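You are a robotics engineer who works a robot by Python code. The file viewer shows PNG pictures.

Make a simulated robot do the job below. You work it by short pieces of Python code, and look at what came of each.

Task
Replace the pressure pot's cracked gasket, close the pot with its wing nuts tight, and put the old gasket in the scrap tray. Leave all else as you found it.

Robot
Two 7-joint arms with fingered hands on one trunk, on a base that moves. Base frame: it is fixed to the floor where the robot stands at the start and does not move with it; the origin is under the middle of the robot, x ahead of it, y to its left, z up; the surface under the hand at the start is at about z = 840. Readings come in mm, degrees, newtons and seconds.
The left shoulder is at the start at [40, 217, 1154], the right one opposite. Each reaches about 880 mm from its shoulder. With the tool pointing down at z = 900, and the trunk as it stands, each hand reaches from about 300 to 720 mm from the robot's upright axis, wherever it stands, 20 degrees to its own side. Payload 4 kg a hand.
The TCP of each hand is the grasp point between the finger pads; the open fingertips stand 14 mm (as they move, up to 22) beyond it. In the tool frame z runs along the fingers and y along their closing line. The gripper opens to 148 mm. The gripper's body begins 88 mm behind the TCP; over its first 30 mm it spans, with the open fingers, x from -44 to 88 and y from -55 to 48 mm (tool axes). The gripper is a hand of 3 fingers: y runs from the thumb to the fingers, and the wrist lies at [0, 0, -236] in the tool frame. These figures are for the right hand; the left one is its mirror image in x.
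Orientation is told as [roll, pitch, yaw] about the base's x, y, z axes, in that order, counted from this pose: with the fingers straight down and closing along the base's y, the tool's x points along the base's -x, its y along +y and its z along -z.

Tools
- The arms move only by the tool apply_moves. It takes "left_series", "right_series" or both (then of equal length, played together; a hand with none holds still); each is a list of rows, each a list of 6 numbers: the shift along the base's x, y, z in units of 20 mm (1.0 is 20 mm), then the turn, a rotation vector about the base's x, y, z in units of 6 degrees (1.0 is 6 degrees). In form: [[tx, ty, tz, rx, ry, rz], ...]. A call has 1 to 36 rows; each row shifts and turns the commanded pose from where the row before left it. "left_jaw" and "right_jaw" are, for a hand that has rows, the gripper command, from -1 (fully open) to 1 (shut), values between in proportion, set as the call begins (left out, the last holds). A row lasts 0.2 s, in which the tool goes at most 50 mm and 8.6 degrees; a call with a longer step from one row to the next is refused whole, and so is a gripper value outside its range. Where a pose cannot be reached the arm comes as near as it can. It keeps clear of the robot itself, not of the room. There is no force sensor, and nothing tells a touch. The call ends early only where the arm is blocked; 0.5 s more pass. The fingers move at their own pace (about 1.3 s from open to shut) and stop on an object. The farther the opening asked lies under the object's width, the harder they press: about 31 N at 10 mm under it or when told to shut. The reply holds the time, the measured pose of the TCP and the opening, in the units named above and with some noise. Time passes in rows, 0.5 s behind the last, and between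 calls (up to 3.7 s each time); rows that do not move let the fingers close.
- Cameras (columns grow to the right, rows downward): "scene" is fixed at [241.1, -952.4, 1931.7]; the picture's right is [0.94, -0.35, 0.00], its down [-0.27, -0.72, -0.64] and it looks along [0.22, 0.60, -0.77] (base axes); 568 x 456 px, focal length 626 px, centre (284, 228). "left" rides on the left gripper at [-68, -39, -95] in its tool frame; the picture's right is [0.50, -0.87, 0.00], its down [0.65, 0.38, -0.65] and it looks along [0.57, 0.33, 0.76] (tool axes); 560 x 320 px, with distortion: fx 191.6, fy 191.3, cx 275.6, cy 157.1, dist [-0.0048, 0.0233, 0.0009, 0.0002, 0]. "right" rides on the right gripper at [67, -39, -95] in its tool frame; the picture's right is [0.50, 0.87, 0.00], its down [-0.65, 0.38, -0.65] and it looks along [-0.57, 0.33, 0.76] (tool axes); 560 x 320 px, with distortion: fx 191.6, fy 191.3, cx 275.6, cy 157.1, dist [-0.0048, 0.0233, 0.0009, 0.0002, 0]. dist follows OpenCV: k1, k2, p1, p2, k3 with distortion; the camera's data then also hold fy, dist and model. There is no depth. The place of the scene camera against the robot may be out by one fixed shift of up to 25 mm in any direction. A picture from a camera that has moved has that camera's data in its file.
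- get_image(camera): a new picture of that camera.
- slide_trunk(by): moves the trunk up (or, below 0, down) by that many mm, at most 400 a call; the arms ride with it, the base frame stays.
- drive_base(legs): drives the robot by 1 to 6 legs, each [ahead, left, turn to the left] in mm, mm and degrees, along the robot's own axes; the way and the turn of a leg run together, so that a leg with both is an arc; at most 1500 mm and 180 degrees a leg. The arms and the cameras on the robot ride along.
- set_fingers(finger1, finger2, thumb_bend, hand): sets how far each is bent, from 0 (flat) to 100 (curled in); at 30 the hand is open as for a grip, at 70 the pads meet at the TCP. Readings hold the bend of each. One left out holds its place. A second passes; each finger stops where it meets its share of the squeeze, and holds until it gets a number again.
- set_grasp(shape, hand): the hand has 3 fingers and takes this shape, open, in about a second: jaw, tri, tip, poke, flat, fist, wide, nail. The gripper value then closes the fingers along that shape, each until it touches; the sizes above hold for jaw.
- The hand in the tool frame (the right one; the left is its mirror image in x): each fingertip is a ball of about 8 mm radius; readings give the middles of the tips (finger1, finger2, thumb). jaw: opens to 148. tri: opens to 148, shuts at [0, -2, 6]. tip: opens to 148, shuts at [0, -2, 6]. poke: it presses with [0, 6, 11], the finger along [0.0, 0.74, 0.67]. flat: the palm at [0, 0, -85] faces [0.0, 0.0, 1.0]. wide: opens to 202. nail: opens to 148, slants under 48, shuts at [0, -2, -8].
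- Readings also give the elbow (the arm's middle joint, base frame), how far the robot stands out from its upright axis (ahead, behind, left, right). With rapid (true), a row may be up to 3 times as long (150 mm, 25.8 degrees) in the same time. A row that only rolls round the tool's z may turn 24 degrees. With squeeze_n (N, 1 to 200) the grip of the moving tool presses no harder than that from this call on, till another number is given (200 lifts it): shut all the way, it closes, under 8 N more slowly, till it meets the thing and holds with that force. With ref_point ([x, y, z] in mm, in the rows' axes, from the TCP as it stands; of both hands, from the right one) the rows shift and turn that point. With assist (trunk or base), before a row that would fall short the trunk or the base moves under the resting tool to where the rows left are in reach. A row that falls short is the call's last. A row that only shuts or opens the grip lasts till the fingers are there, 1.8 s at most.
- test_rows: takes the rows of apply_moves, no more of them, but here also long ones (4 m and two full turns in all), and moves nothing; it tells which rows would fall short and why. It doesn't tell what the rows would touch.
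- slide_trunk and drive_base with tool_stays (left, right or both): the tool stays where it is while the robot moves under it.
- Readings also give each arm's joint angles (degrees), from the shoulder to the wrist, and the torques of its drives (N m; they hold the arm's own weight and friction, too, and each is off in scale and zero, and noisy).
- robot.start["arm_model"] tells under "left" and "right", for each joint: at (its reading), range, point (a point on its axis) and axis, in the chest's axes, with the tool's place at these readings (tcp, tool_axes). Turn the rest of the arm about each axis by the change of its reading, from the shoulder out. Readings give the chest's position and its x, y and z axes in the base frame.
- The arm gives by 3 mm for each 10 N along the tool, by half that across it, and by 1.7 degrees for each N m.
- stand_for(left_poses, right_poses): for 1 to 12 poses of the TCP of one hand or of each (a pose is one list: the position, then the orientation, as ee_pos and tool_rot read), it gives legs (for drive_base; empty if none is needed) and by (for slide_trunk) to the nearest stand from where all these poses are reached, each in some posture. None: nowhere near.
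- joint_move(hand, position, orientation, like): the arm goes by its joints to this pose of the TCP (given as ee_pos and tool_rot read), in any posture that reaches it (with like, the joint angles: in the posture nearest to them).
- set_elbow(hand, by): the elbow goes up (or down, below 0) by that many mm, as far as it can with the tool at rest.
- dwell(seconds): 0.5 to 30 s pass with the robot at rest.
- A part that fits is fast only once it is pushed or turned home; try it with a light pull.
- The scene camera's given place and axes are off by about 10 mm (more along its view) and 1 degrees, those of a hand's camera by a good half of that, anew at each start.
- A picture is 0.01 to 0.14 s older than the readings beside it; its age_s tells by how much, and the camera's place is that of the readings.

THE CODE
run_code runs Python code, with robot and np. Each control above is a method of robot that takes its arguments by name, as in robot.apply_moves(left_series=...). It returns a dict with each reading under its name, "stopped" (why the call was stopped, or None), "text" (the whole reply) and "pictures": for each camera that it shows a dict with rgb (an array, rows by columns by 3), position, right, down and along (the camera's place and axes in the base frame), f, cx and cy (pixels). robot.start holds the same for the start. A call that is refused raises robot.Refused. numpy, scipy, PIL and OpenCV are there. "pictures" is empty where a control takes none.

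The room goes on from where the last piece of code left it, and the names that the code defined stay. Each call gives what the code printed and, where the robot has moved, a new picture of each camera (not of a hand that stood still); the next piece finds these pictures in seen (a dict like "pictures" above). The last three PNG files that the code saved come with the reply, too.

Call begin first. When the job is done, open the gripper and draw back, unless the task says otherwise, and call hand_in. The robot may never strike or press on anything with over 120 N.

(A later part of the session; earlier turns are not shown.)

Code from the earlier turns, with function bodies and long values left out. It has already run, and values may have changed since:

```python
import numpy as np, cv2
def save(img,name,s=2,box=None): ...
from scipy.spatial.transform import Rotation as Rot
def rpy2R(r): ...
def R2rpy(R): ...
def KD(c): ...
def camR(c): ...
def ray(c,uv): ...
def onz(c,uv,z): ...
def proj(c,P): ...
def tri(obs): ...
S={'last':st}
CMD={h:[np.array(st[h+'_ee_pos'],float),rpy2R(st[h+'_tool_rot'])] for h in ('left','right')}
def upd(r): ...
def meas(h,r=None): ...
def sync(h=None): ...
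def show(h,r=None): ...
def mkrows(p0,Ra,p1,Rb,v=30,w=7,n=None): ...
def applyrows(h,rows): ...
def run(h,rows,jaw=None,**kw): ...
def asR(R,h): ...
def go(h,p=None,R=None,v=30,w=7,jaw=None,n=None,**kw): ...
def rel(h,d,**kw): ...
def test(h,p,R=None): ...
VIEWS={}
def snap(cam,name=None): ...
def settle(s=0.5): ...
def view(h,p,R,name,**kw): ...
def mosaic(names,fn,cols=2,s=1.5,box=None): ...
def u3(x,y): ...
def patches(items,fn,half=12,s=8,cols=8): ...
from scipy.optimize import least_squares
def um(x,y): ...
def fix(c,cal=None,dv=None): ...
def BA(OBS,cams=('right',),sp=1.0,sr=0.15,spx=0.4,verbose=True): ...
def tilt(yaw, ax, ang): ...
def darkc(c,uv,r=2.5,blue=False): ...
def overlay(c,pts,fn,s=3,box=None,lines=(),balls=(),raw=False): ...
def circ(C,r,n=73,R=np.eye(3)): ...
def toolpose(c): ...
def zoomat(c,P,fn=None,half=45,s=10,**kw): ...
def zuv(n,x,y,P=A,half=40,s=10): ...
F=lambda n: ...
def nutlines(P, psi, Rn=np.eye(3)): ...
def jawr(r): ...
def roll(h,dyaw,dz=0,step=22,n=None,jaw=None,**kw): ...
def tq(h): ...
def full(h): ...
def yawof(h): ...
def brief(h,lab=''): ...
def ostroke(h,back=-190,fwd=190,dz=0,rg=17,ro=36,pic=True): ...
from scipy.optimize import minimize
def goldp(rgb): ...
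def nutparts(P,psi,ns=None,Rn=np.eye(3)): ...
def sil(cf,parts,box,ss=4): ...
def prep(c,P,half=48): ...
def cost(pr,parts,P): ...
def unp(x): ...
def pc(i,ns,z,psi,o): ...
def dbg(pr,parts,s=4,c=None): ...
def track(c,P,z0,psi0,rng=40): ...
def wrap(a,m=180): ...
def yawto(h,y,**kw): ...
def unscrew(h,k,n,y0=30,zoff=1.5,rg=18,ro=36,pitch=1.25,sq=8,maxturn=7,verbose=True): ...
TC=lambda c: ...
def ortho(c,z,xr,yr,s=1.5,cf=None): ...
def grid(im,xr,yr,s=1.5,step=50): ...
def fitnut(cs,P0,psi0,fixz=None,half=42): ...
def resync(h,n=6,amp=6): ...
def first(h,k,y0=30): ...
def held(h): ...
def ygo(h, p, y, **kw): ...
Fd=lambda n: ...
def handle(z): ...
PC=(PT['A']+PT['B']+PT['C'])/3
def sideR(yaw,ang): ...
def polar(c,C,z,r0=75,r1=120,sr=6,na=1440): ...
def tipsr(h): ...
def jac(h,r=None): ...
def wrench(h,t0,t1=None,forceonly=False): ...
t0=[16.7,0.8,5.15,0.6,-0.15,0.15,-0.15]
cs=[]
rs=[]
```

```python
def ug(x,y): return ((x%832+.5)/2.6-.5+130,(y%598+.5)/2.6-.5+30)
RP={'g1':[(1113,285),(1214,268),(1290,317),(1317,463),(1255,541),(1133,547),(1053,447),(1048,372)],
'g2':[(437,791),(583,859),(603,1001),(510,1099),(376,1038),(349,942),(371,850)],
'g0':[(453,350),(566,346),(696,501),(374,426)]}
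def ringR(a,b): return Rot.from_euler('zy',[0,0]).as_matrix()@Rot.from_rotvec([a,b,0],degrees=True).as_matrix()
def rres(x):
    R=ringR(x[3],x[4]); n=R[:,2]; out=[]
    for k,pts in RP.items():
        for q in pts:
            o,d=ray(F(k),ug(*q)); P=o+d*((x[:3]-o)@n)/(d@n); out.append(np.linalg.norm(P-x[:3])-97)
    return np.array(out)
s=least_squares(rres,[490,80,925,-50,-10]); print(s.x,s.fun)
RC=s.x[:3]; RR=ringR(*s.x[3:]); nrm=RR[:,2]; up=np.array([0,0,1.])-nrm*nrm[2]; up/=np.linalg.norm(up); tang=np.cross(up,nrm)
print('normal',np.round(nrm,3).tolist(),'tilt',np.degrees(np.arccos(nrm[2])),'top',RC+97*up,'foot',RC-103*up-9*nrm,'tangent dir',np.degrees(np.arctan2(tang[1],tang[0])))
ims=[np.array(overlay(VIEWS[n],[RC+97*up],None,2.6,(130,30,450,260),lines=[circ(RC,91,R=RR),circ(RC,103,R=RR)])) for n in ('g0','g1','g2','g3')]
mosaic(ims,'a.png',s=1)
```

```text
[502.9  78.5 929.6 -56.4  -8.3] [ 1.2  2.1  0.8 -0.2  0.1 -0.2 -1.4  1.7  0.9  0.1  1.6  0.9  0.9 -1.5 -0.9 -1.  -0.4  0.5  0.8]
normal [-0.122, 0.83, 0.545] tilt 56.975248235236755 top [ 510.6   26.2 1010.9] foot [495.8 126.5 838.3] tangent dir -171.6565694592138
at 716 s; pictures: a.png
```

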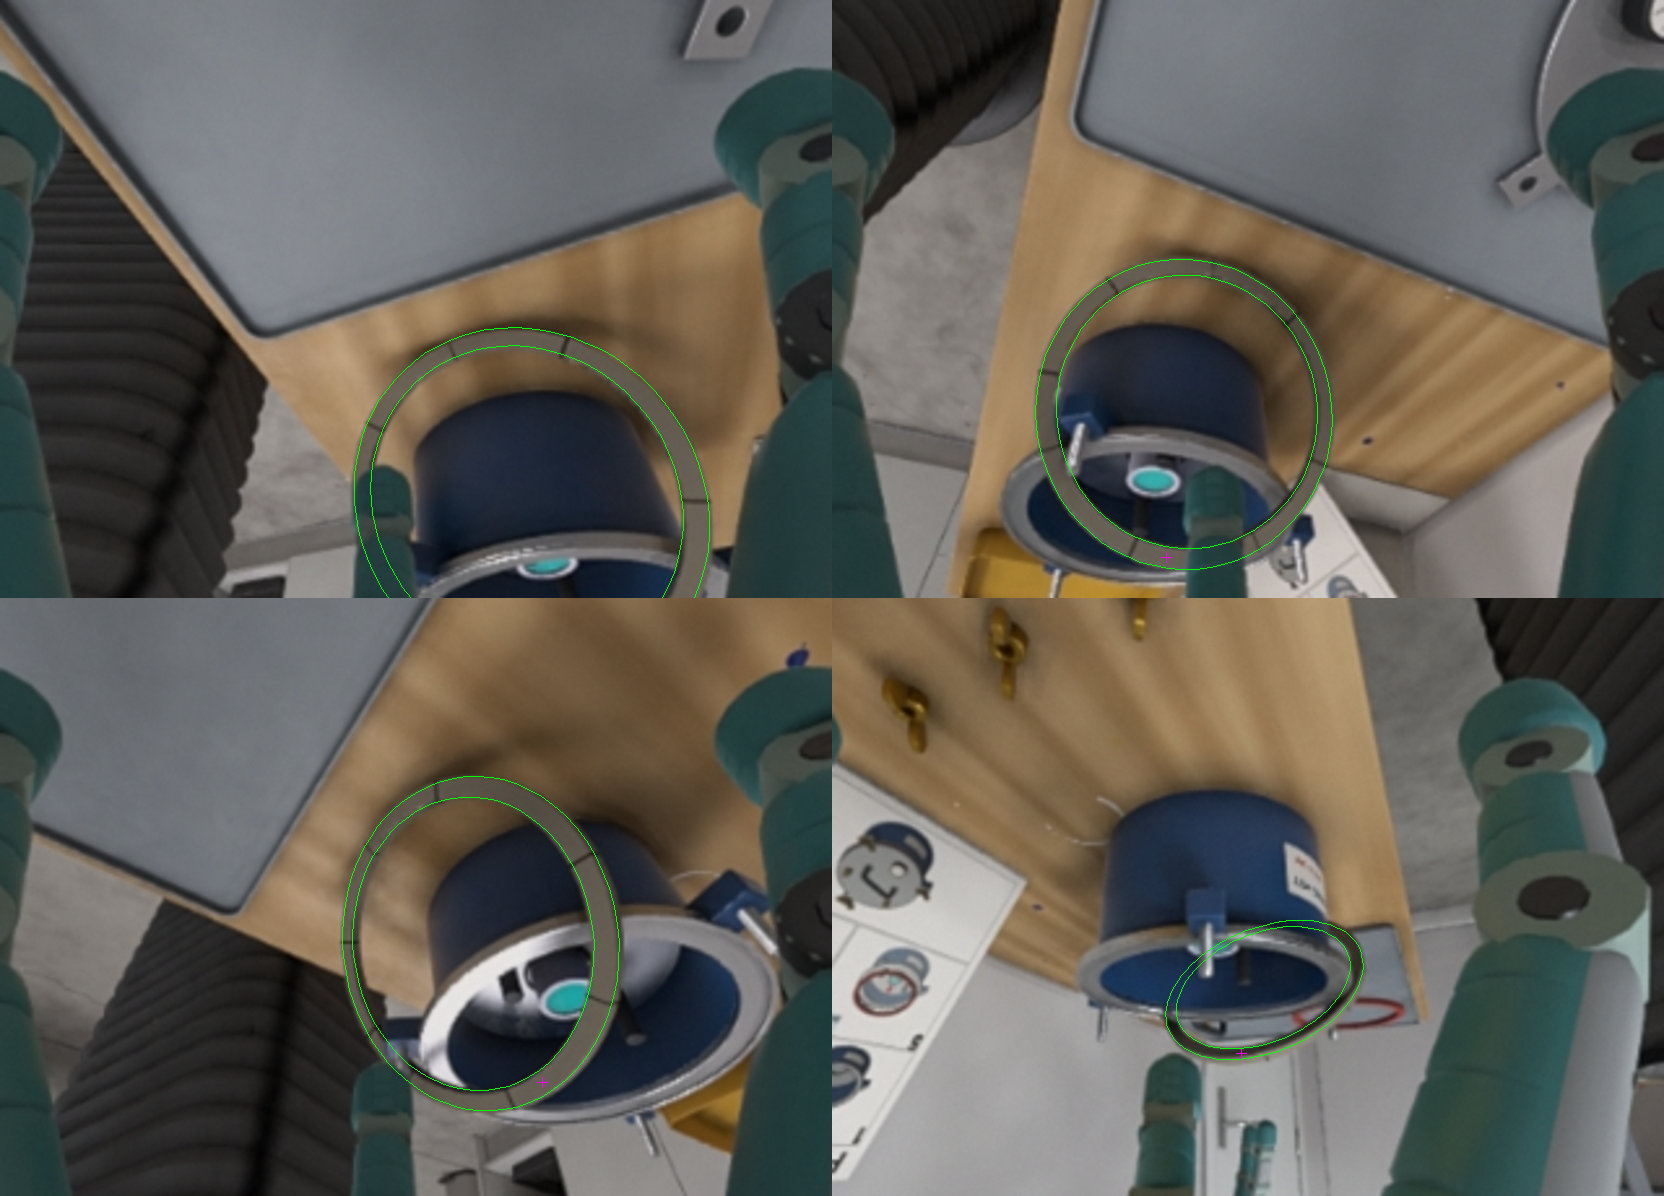

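```python
TOP=RC+97*up-4.5*nrm; print(TOP)
go('left',jaw=jawr(37),n=1)
ygo('left',[TOP[0],TOP[1],1070],8.3); go('left',[TOP[0],TOP[1],1040],v=12); settle(); c1=snap('left'); brief('left')
go('left',[TOP[0],TOP[1],1002],v=7); settle(); c2=snap('left'); brief('left'); t0=tq('left'); r1=snap('right')
ims=[np.array(overlay(c,[TOP],None,2.6,(130,30,450,260),lines=[circ(RC,91,R=RR),circ(RC,103,R=RR)])) for c in (c1,c2)]
mosaic(ims,'a.png',s=1)
save(r1['rgb'][::-1,::-1][60:170,215:345],'b.png',6)
```

```text
[ 511.1   22.4 1008.4]
 t 723.4 d [-0.2 -0.7 -1.1] z 1040.0 yaw 8.3 w 57.7 tips [-31.8  19.    5.5  31.6  18.2   6.1   0.1 -36.1   6. ] q7 -36.9 tq [15.38, 0.07, 4.75, -0.53, -0.07, 0.07, -0.15]
 t 725.5 d [-0.8  1.1 -0.3] z 1002.0 yaw 8.3 w 58.0 tips [-31.8  19.    5.5  31.6  18.2   6.1   0.1 -36.1   6. ] q7 -33.8 tq [15.48, 0.34, 5.29, -0.75, -0.14, -0.03, -0.22]
at 726 s; pictures: scene, left, a.png, b.png
```

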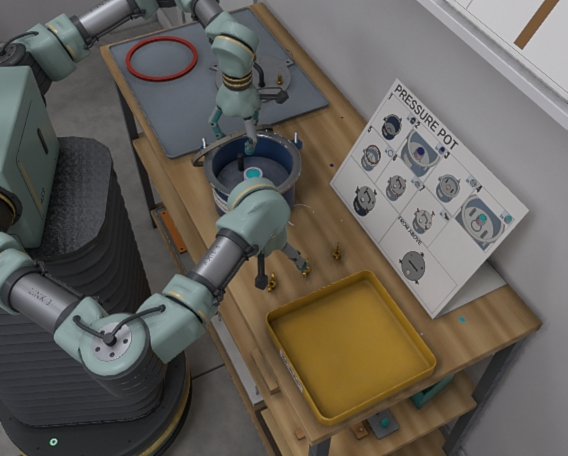

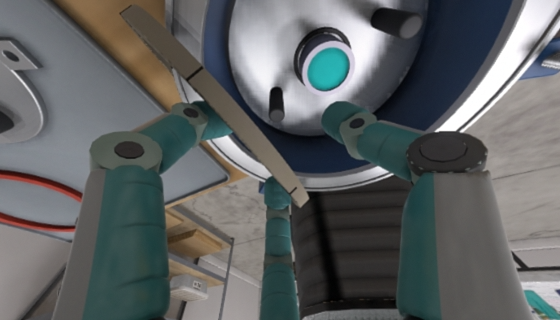

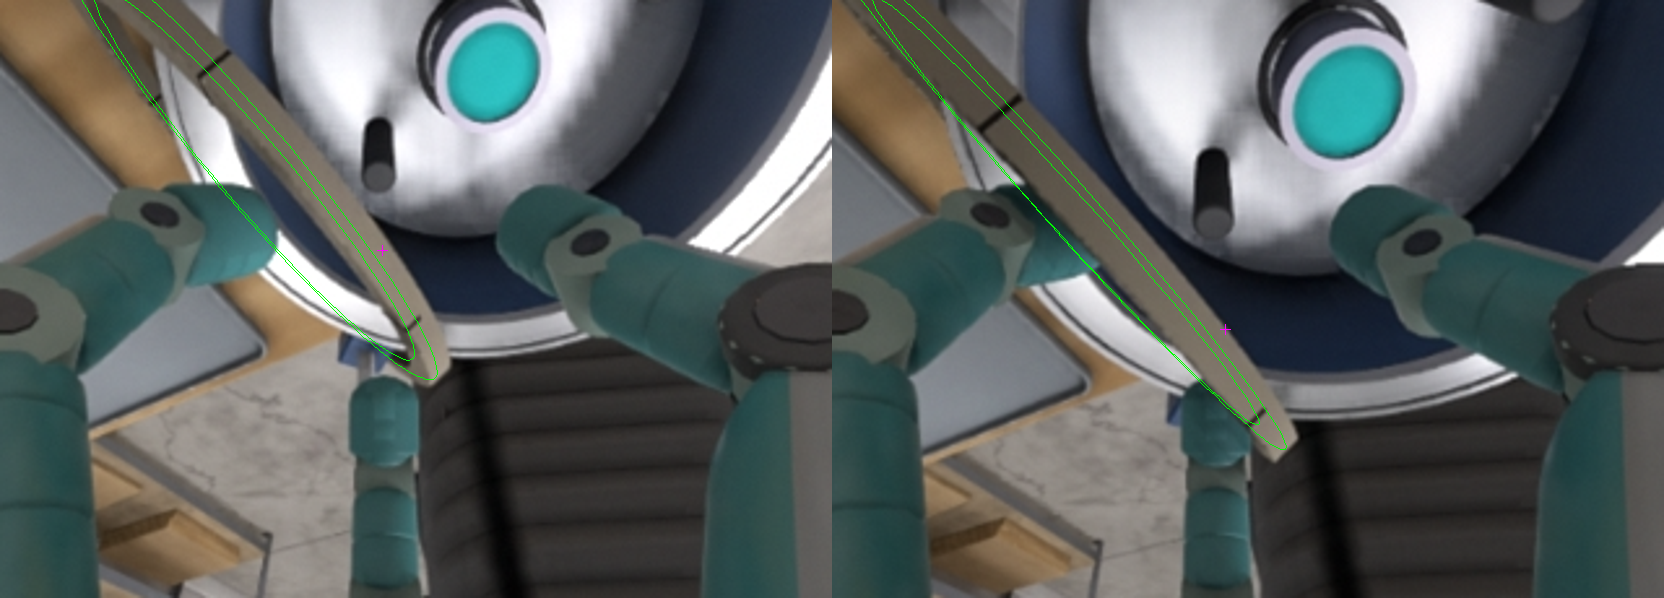

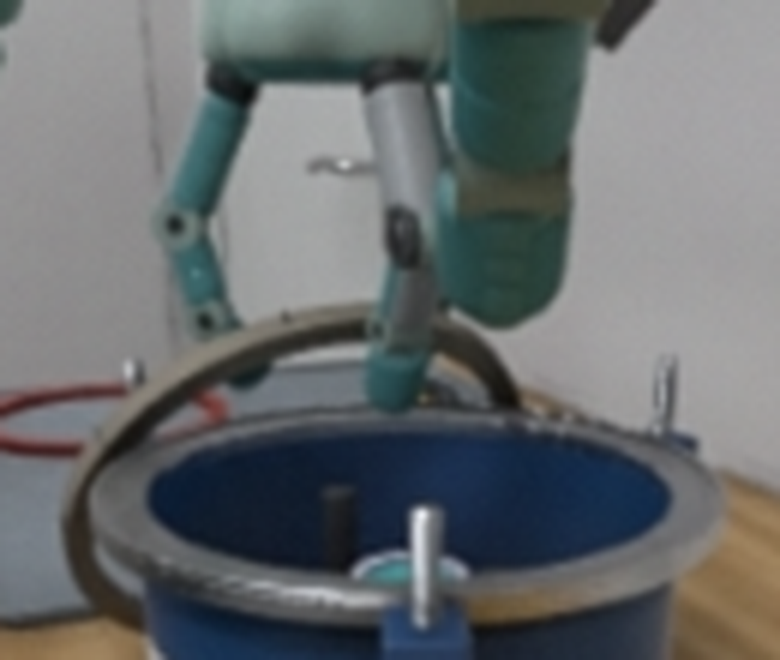

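```python
rel('left',[0,2,-1],n=1)
go('left',jaw=1,n=1,squeeze_n=5); settle(); brief('left','grip'); print(wrench('left',t0,forceonly=True)); cs=[snap('left')]; rs=[snap('right')]
rel('left',[0,8,16],n=4); brief('left','up'); print(wrench('left',t0,forceonly=True)); cs.append(snap('left')); rs.append(snap('right'))
mosaic(cs,'a.png',s=1.6,cols=2)
mosaic([c['rgb'][::-1,::-1] for c in rs],'b.png',cols=2,s=6,box=(215,60,345,200))
```

```text
grip t 729.4 d [-1.2  1.1  1.2] z 1001.0 yaw 8.3 w 0.1 tips [-5.7  4.7  5.7  6.2  5.6  6.8  0.8 -6.6  6.5] q7 -33.8 tq [15.78, -0.59, 5.4, -0.14, -0.17, -0.06, -0.14]
[ 0.1  0.5 -0.1]
up t 730.6 d [-0.2  0.1 -0.9] z 1017.0 yaw 8.3 w 0.1 tips [-5.7  4.7  5.7  6.2  5.6  6.8  0.1 -5.   7. ] q7 -35.6 tq [16.18, 0.07, 5.34, -0.76, 0.08, 0.13, -0.32]
[ 0.9 -0.3 -1.2]
at 731 s; pictures: scene, left, a.png, b.png
```

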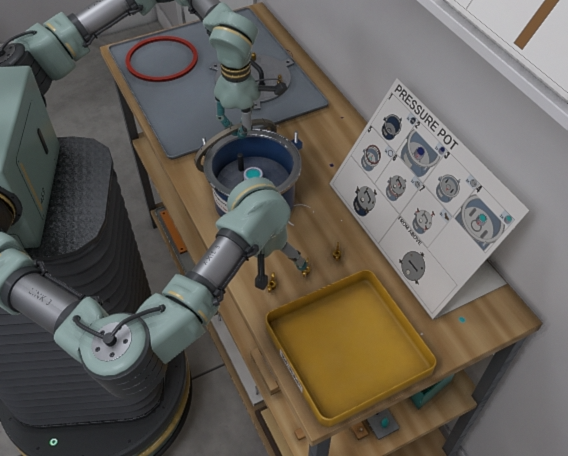

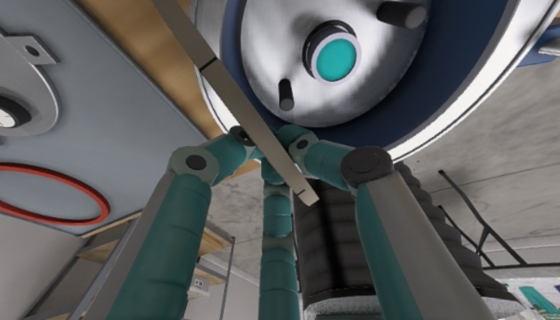

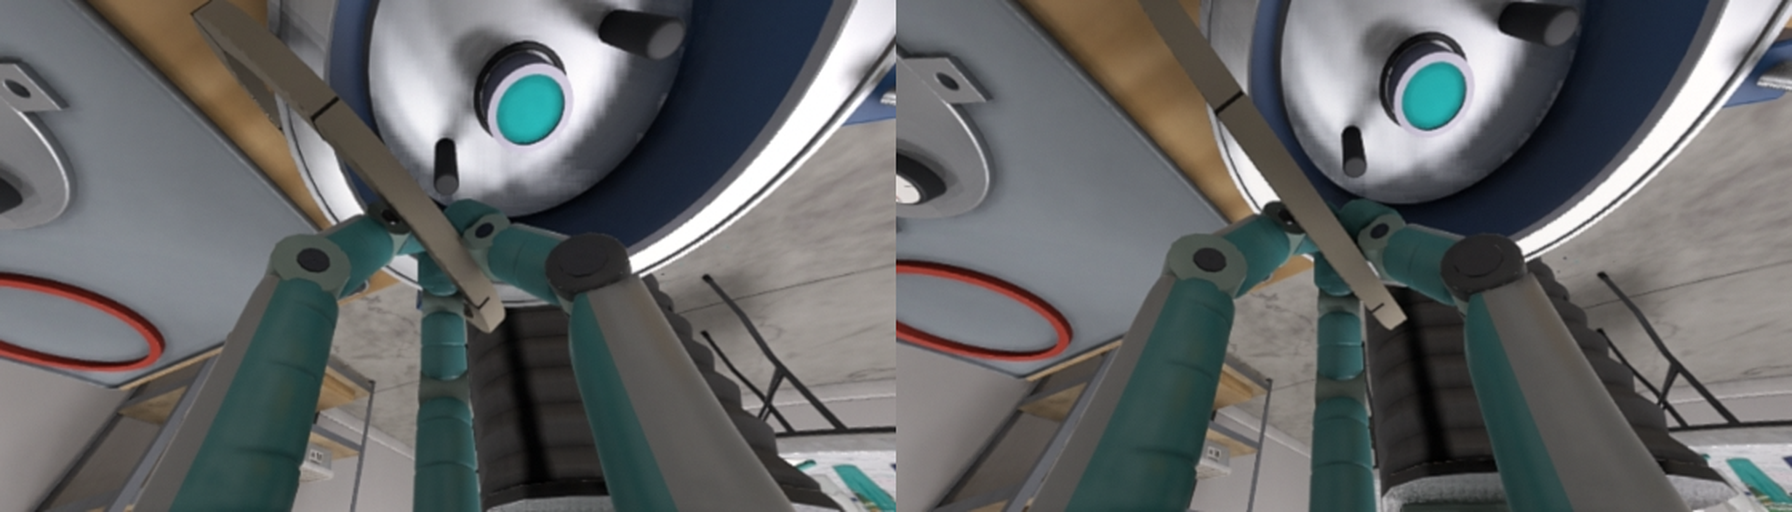

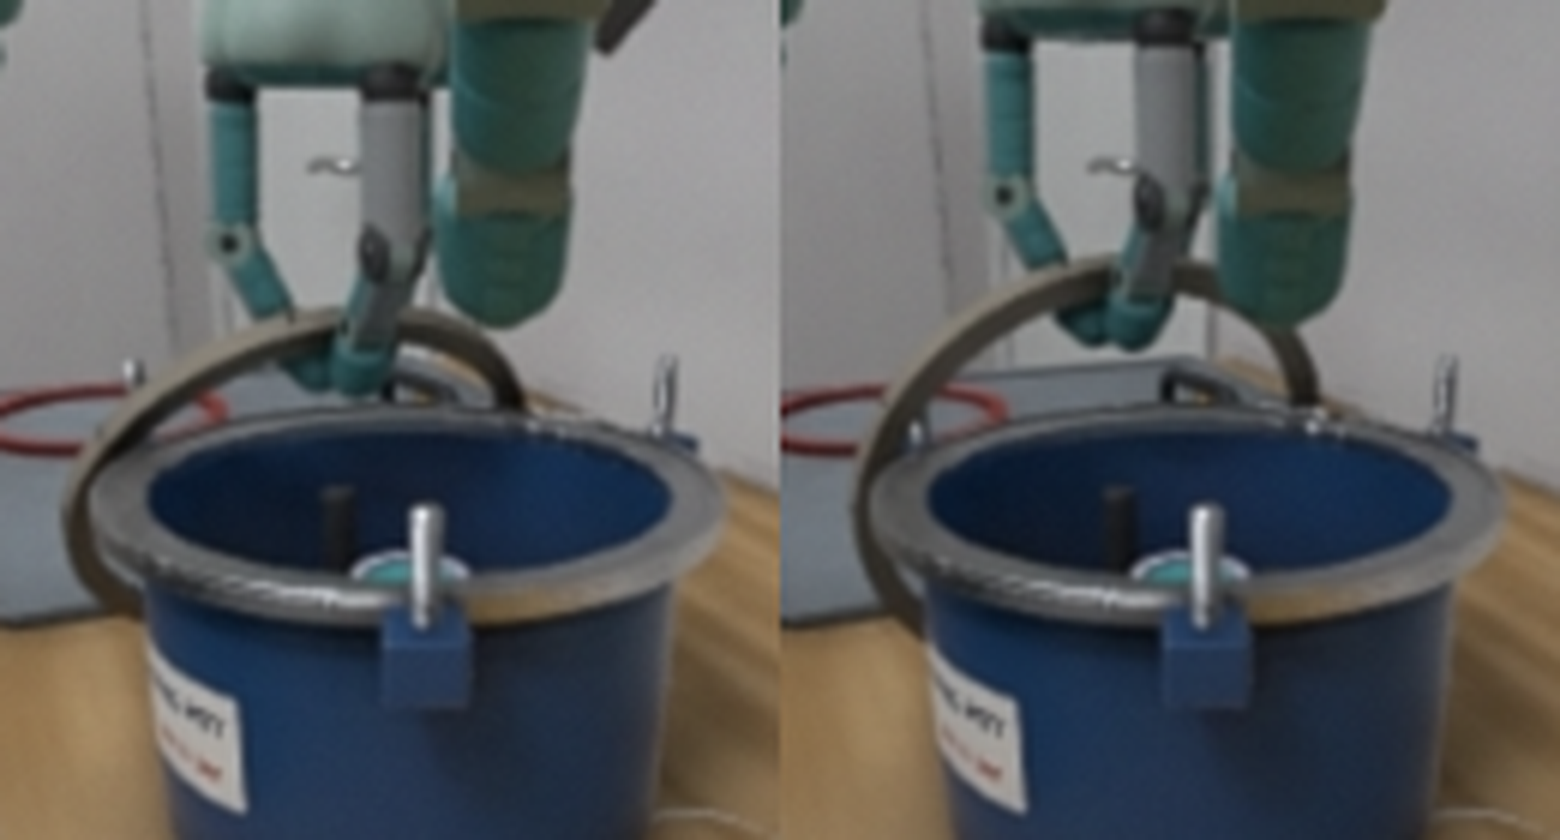

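```python
cs=[];rs=[]
for p in ([512,48,1030],[512,80,1042],[508,135,1052]):
    go('left',p,v=6); brief('left'); w=wrench('left',t0,forceonly=True); print(w); cs.append(snap('left')); rs.append(snap('scene'))
mosaic(cs,'a.png',s=1.2,cols=3)
mosaic(rs,'b.png',cols=3,s=4,box=(180,70,320,235))
```

```text
t 731.9 d [-0.1  0.7  0. ] z 1030.0 yaw 8.3 w 0.1 tips [-7.5  4.8  6.2  6.2  5.6  6.8  0.1 -5.   7. ] q7 -37.9 tq [15.46, -0.15, 5.6, -0.3, -0.07, 0.16, -0.16]
[ 0.7 -0.3 -0.6]
 t 733.7 d [-1.6  1.2 -0.6] z 1042.0 yaw 8.3 w 0.1 tips [-6.4  5.1  7.2  6.2  5.6  6.8  0.1 -5.   7. ] q7 -41.7 tq [15.12, 0.18, 5.67, -0.63, -0.15, 0.1, -0.09]
[ 0.2 -0.4 -0.3]
 t 736.1 d [-2.   0.4 -0.9] z 1052.0 yaw 8.3 w 0.1 tips [-6.4  5.1  7.2  6.2  5.6  6.8  0.1 -5.   7. ] q7 -47.6 tq [14.03, -1.92, 5.16, -0.75, -0.14, 0.13, -0.26]
[0.3 0.3 1.8]
at 736 s; pictures: scene, left, b.png
```

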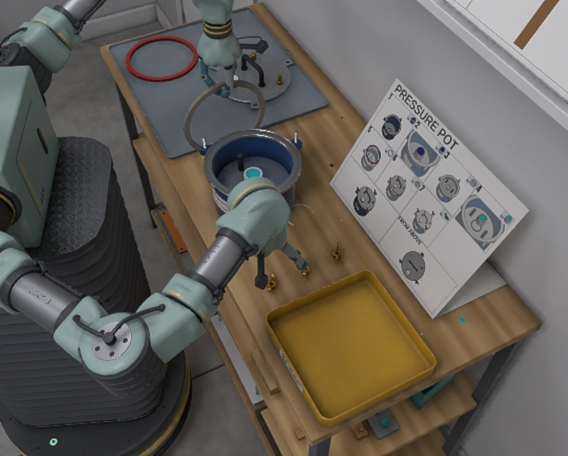

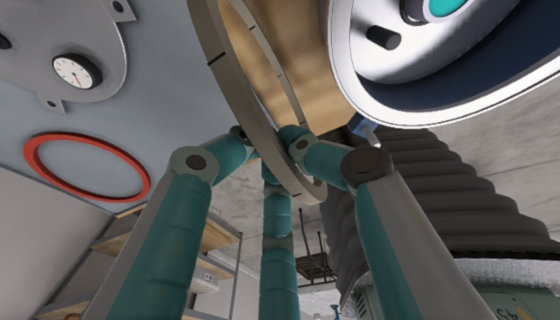

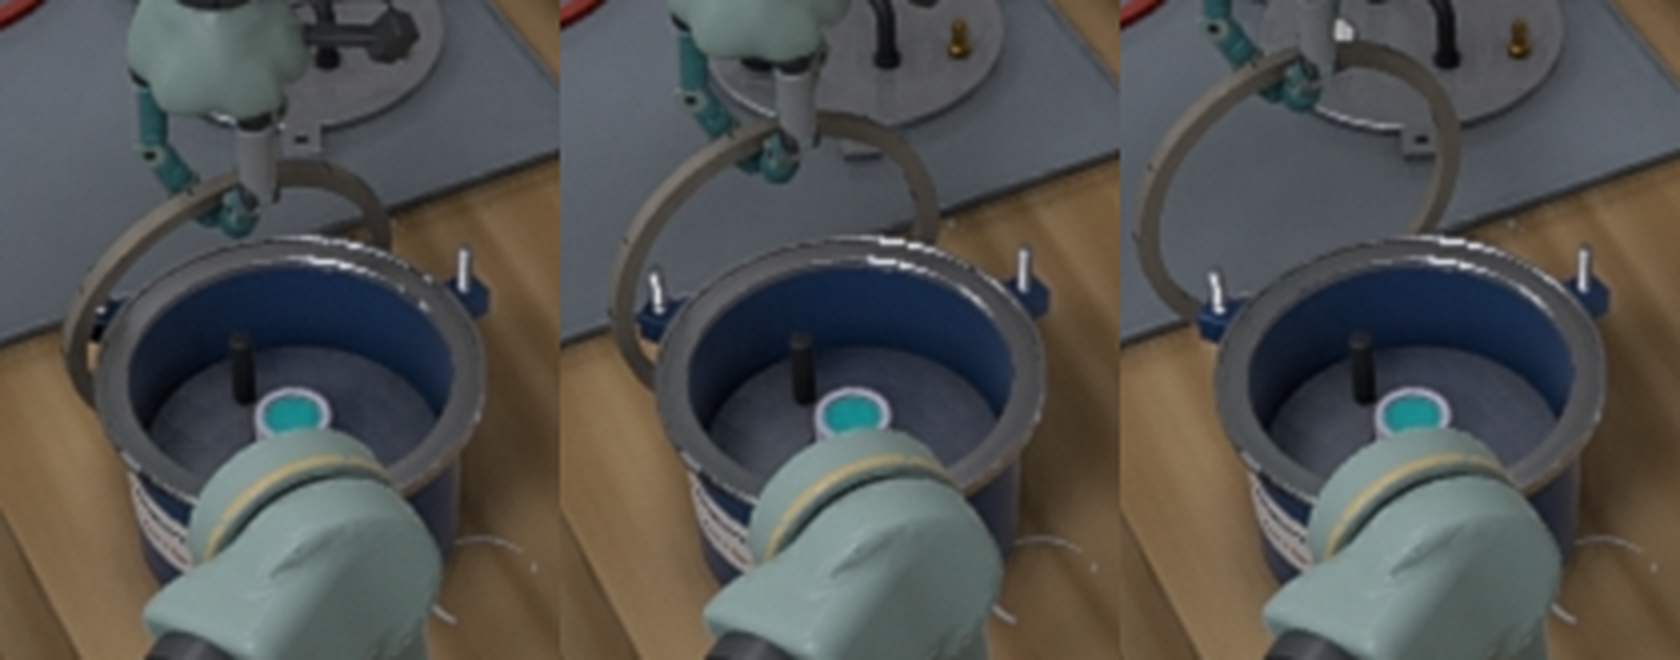

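```python
Ft=np.array([470,210,844.]); dd=np.array([-0.144,0.99,0])
go('left',[Ft[0],Ft[1],1052],v=10); settle(1.5); go('left',[Ft[0],Ft[1],1040],v=4)
rs=[];cs=[]
for seg in ([3,6,10,14,18,22,26,30],[34,38,42,46,50,54,58],[62,66,70,73,76,78]):
    rows=[];p0=CMD['left'][0]
    for th in seg:
        p=Ft+199*(np.sin(np.radians(th))*dd+np.array([0,0,np.cos(np.radians(th))]))-[0,0,4]
        rows+=mkrows(p0,np.eye(3),p,np.eye(3),n=2); p0=p
    run('left',rows); brief('left'); rs.append(snap('scene')); cs.append(snap('left'))
mosaic(cs,'a.png',s=1.2,cols=3)
mosaic(rs,'b.png',cols=3,s=3.5,box=(130,30,300,170))
```

```text
t 745.4 d [ 0.5  0.5 -1.2] z 1012.3 yaw 8.3 w 0.1 tips [-7.4  5.3  6.5  6.2  5.6  6.8  0.1 -5.   7. ] q7 -69.4 tq [9.25, -6.05, 5.4, 0.66, 0.09, 0.15, -0.07]
 t 748.6 d [-0.7  1.  -1.1] z 945.5 yaw 8.3 w 0.1 tips [-7.4  5.3  6.5  6.2  5.6  6.8  0.1 -5.   7. ] q7 -78.3 tq [6.69, -3.78, 5.19, 1.53, 0.08, 0.02, -0.2]
 t 751.5 d [-1.2  0.8 -1.1] z 881.4 yaw 8.3 w 0.1 tips [-7.4  5.3  6.5  6.2  5.6  6.8  0.1 -5.   7. ] q7 -76.5 tq [6.58, -3.48, 5.35, 1.72, -0.04, 0.04, -0.09]
at 751 s; pictures: scene, left, b.png
```

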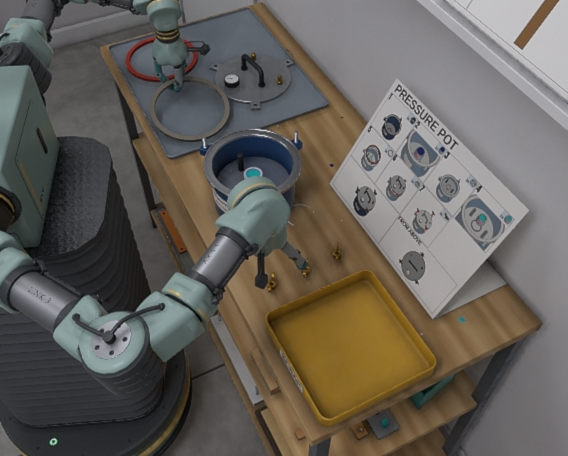

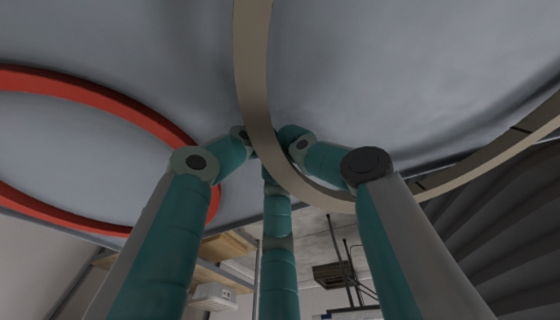

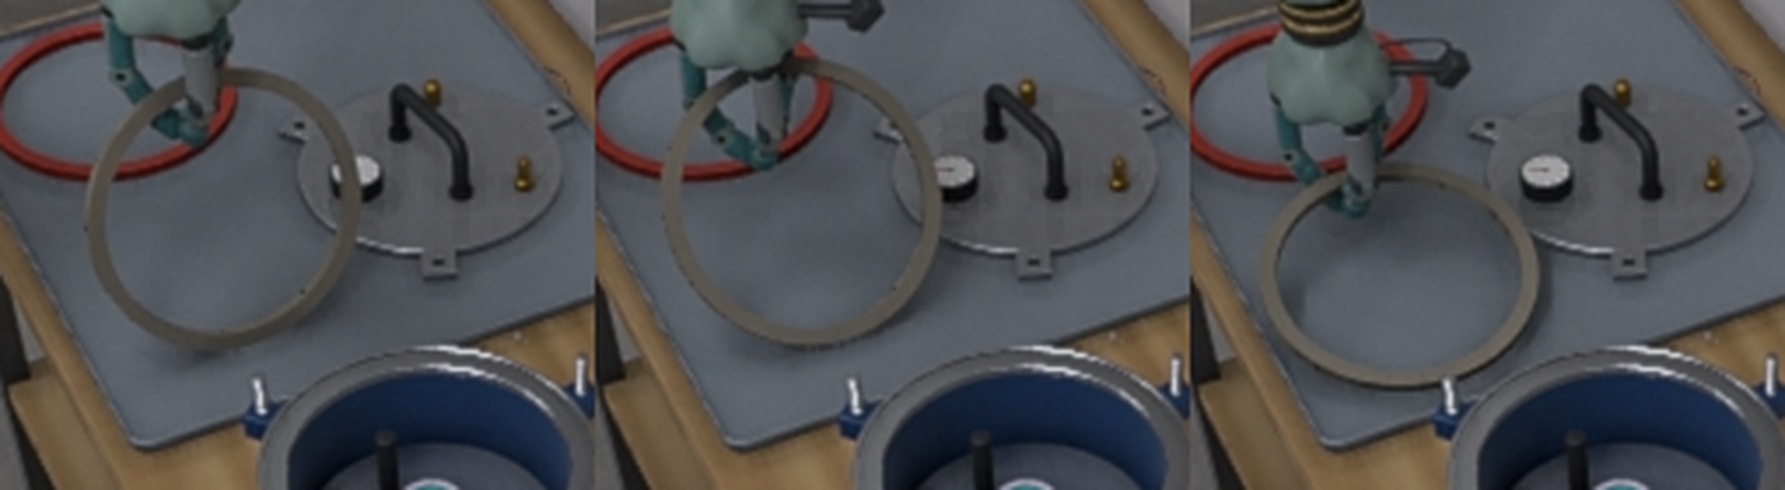

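```python
p=Ft+199*dd*0.997; 
go('left',[p[0],p[1],870],v=4); go('left',[p[0],p[1],866],n=2); settle(); t0=tq('left')
for z in np.arange(864,853,-1.5):
    go('left',[p[0],p[1],z],n=1); settle(); w=wrench('left',t0,forceonly=True); print(z,w,meas('left')[0],tipsr('left')[1])
    if w[2]>3: break
ZC=z; rel('left',[0,0,2.5],n=1)
for r_ in (14,18,22,28,34): go('left',jaw=jawr(r_),n=2)
c1=snap('left'); rel('left',[0,0,60],v=12); go('left',[p[0]+20,p[1]-20,990],v=20); settle(); c2=snap('left')
mosaic([c1,c2],'a.png',s=1.6)
```

```text
864.0 [ 0.5 -0.  -3. ] [440.1 407.6 864.5] [6.5 6.8 7. ]
862.5 [-0.1 -0.4 -1.4] [440.7 406.8 861.9] [6.5 6.8 7. ]
861.0 [-0.3 -0.  -0. ] [440.7 407.1 861.1] [6.5 6.8 7. ]
859.5 [-0.1  0.6 -0.2] [440.2 406.5 859.1] [6.5 6.8 7. ]
858.0 [ 0.5  0.  -0.1] [440.3 406.4 858.9] [6.5 6.8 7. ]
856.5 [0.  0.7 0.7] [440.3 406.1 858.7] [5.4 6.8 7. ]
855.0 [-2.3 -0.1  5.9] [439.5 406.4 858.3] [4.6 6.8 7. ]
at 772 s; pictures: scene, left, a.png
```

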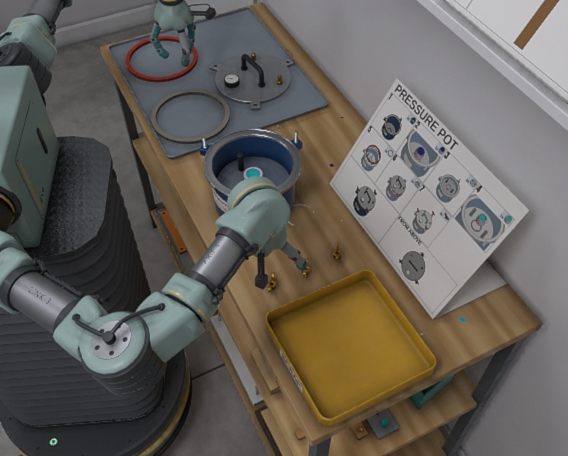

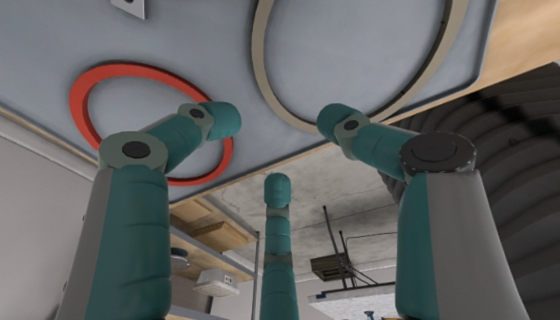

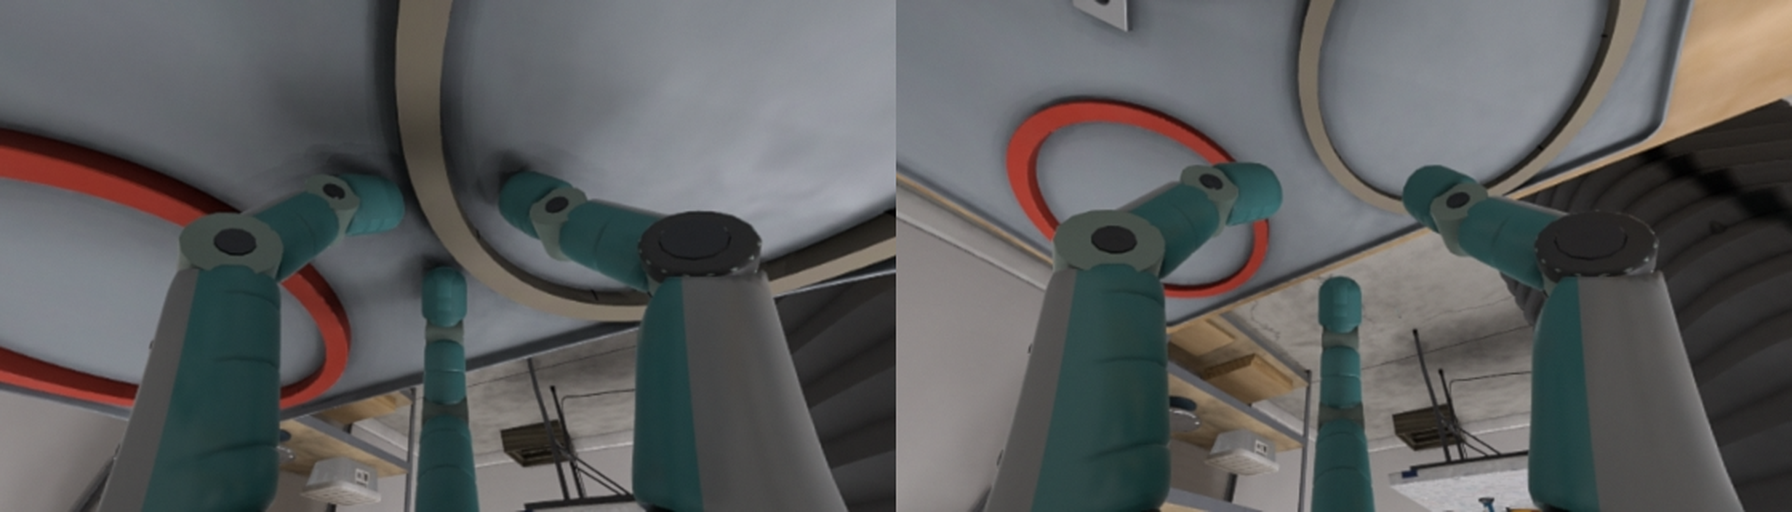

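```python
def redp(rgb):
    a=rgb.astype(np.float32); return np.clip(((a[...,0]-a[...,1])/(a[...,0]+15)-0.2)/0.25,0,1)*np.clip((a[...,2]/(a[...,1]+1)-0.55)/0.15,0,1)
def tealw(rgb):
    a=rgb.astype(float); teal=((a[...,1]-a[...,0])>8)&((a[...,1]-a[...,2])>-10)
    return 1-cv2.dilate(teal.astype(np.uint8),np.ones((5,5),np.uint8)).astype(float)
def ringsil(cf,C,R=np.eye(3),h=9,ri=91,ro=103,ss=3,shape=(320,560)):
    m=np.zeros((shape[0]*ss,shape[1]*ss),np.uint8); n=61
    Ls=[circ(np.array(C)-R[:,2]*dz,r,n,R) for dz in (0,h) for r in (ri,ro)]
    Z=np.min([(L-cf['position'])@cf['along'] for L in Ls],0)
    U=[(proj(cf,L)+.5)*ss-.5 for L in Ls]
    for i in range(n-1):
        q=np.vstack([u[i:i+2] for u in U])
        if min(Z[i],Z[i+1])<15 or np.abs(q).max()>6000: continue
        cv2.fillConvexPoly(m,cv2.convexHull((q*16).astype(np.int32)),255,cv2.LINE_8,4)
    return cv2.GaussianBlur(cv2.resize(m,shape[::-1],interpolation=cv2.INTER_AREA).astype(np.float32)/255,(0,0),0.8)
def fitring(cs,x0,free=(0,1,2),wts=None):
    D=[(fix(c),redp(c['rgb']),tealw(c['rgb']) if wts is None else wts[i]) for i,c in enumerate(cs)]
    x0=np.array(x0,float); free=list(free)
    def f(y):
        x=x0.copy(); x[free]=y
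        return sum((((ringsil(cf,x[:3],ringR(x[3],x[4]),x[5])-g)**2)*w).sum() for cf,g,w in D)
    y0=x0[free]; s=minimize(f,y0,method='Nelder-Mead',options=dict(xatol=.05,fatol=.2,initial_simplex=y0+np.vstack([np.zeros(len(y0)),np.eye(len(y0))*3])))
    x=x0.copy(); x[free]=s.x; return x,s.fun
NG,f=fitring([VIEWS[n] for n in ('m1','m2','m3')]+[c2],[440,577,852,0,0,9],free=(0,1,2,5)); print(NG,f)
ang=235.; yawp=ang+180-270
pp=NG[:2]+101*np.array([np.cos(np.radians(ang)),np.sin(np.radians(ang))]); print(pp,yawp)
ygo('left',[pp[0],pp[1],940],yawp)
upd(robot.set_grasp(shape='nail',hand='left')); go('left',jaw=1-2*44/148,n=3,squeeze_n=5); settle(); print(tipsr('left'))
go('left',[pp[0],pp[1],870],v=12); settle(); brief('left'); c1=snap('left'); t0=tq('left')
x,f=fitring([c1],NG,free=(0,1)); print(x,f)
overlay(c1,[],'a.png',2.5,lines=[circ(NG[:3],91),circ(NG[:3],103)])
```

```text
[439.3 577.3 852.5   0.    0.    7.5] 512.4052983013212
[381.4 494.6] 145.0
(array([30. , 28.9, 29.7]), array([-7.8, -7.9, -9.1]))
 t 783.2 d [-2.1  1.5 -0.4] z 870.0 yaw 145.0 w 42.5 tips [-26.1  14.7  -7.8  24.7  15.   -7.9   0.4 -29.7  -9.1] q7 34.4 tq [2.91, -5.21, 5.52, 3.0, -0.18, 0.06, -0.13]
[440.5 575.8 852.5   0.    0.    7.5] 1613.651696925986
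at 783 s; pictures: scene, left, a.png
```

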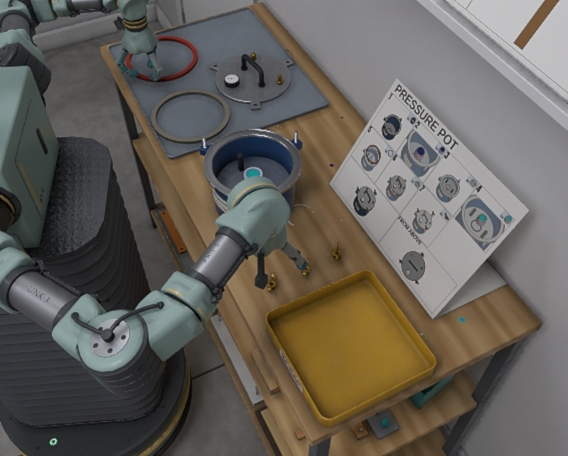

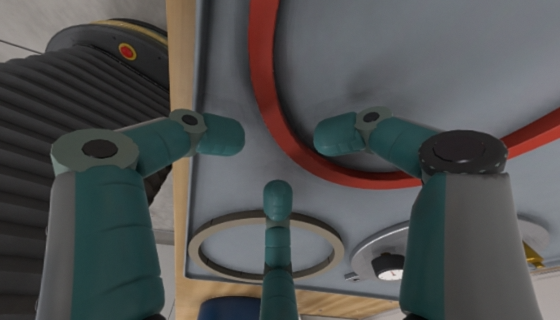

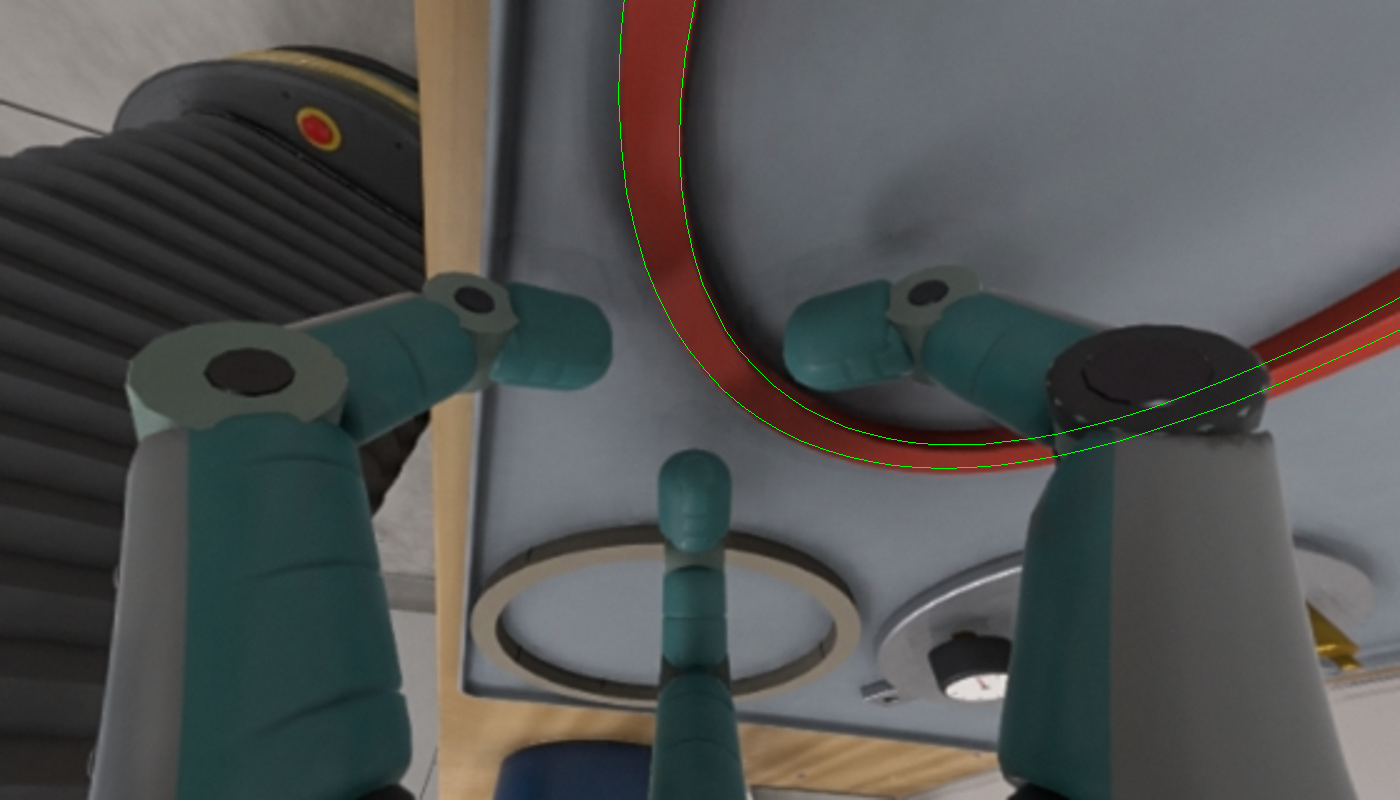

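```python
pq=pp+[1.0,-1.2]
go('left',[pq[0],pq[1],852],v=6); settle(); t0=tq('left'); cs=[snap('left')]
for z in np.arange(849,838,-1.5):
    go('left',[pq[0],pq[1],z],n=1); settle(); w=wrench('left',t0,forceonly=True); print(z,w,meas('left')[0],tipsr('left')[1])
    if w[2]>3: break
ZN=z
go('left',jaw=1,n=1,squeeze_n=5); settle(); brief('left','shut'); cs.append(snap('left'))
rel('left',[0,0,10],n=2); settle(); brief('left','up'); cs.append(snap('left'))
rel('left',[0,0,14],n=2); settle(); brief('left','up'); cs.append(snap('left'))
mosaic(cs,'a.png',s=1.6); save(snap('scene'),'b.png',7,(100,10,220,110))
```

```text
849.0 [-0.1  0.   0.7] [382.  493.7 848.7] [-7.8 -7.9 -9.1]
847.5 [-0.1  0.3 -1.5] [381.2 493.1 846.4] [-7.8 -7.9 -9.1]
846.0 [-0.2  0.   0.8] [381.8 492.5 844.6] [-7.8 -7.9 -9.1]
844.5 [-0.5 -0.7  2. ] [381.3 493.2 843.5] [-7.8 -7.9 -9.1]
843.0 [-0.2 -0.5  2.9] [381.2 493.2 843. ] [-7.8 -8.5 -9.1]
841.5 [-0.5 -0.7  4.2] [381.8 493.3 843.8] [-7.8 -8.5 -9.1]
shut t 792.9 d [-0.6  0.   2.1] z 841.5 yaw 145.0 w 16.9 tips [-12.5   8.2  -8.   11.5   7.4  -7.7  -0.2 -18.3  -8. ] q7 38.4 tq [2.17, -4.87, 3.98, 1.92, -0.19, 0.05, -0.19]
up t 794.5 d [-1.5  0.2 -0.7] z 851.5 yaw 145.0 w 13.1 tips [-10.7   7.2  -9.    8.    5.9  -8.9  -0.1 -15.6  -7.8] q7 37.8 tq [2.47, -6.15, 5.93, 2.76, -0.24, 0.06, -0.13]
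up t 795.8 d [-0.6 -0.2 -1.6] z 865.5 yaw 145.0 w 12.8 tips [-10.7   7.2  -9.   10.3   6.3  -8.4  -0.1 -15.6  -7.8] q7 36.9 tq [3.41, -5.83, 5.73, 2.19, -0.18, 0.02, -0.17]
at 796 s; pictures: scene, left, a.png, b.png
```

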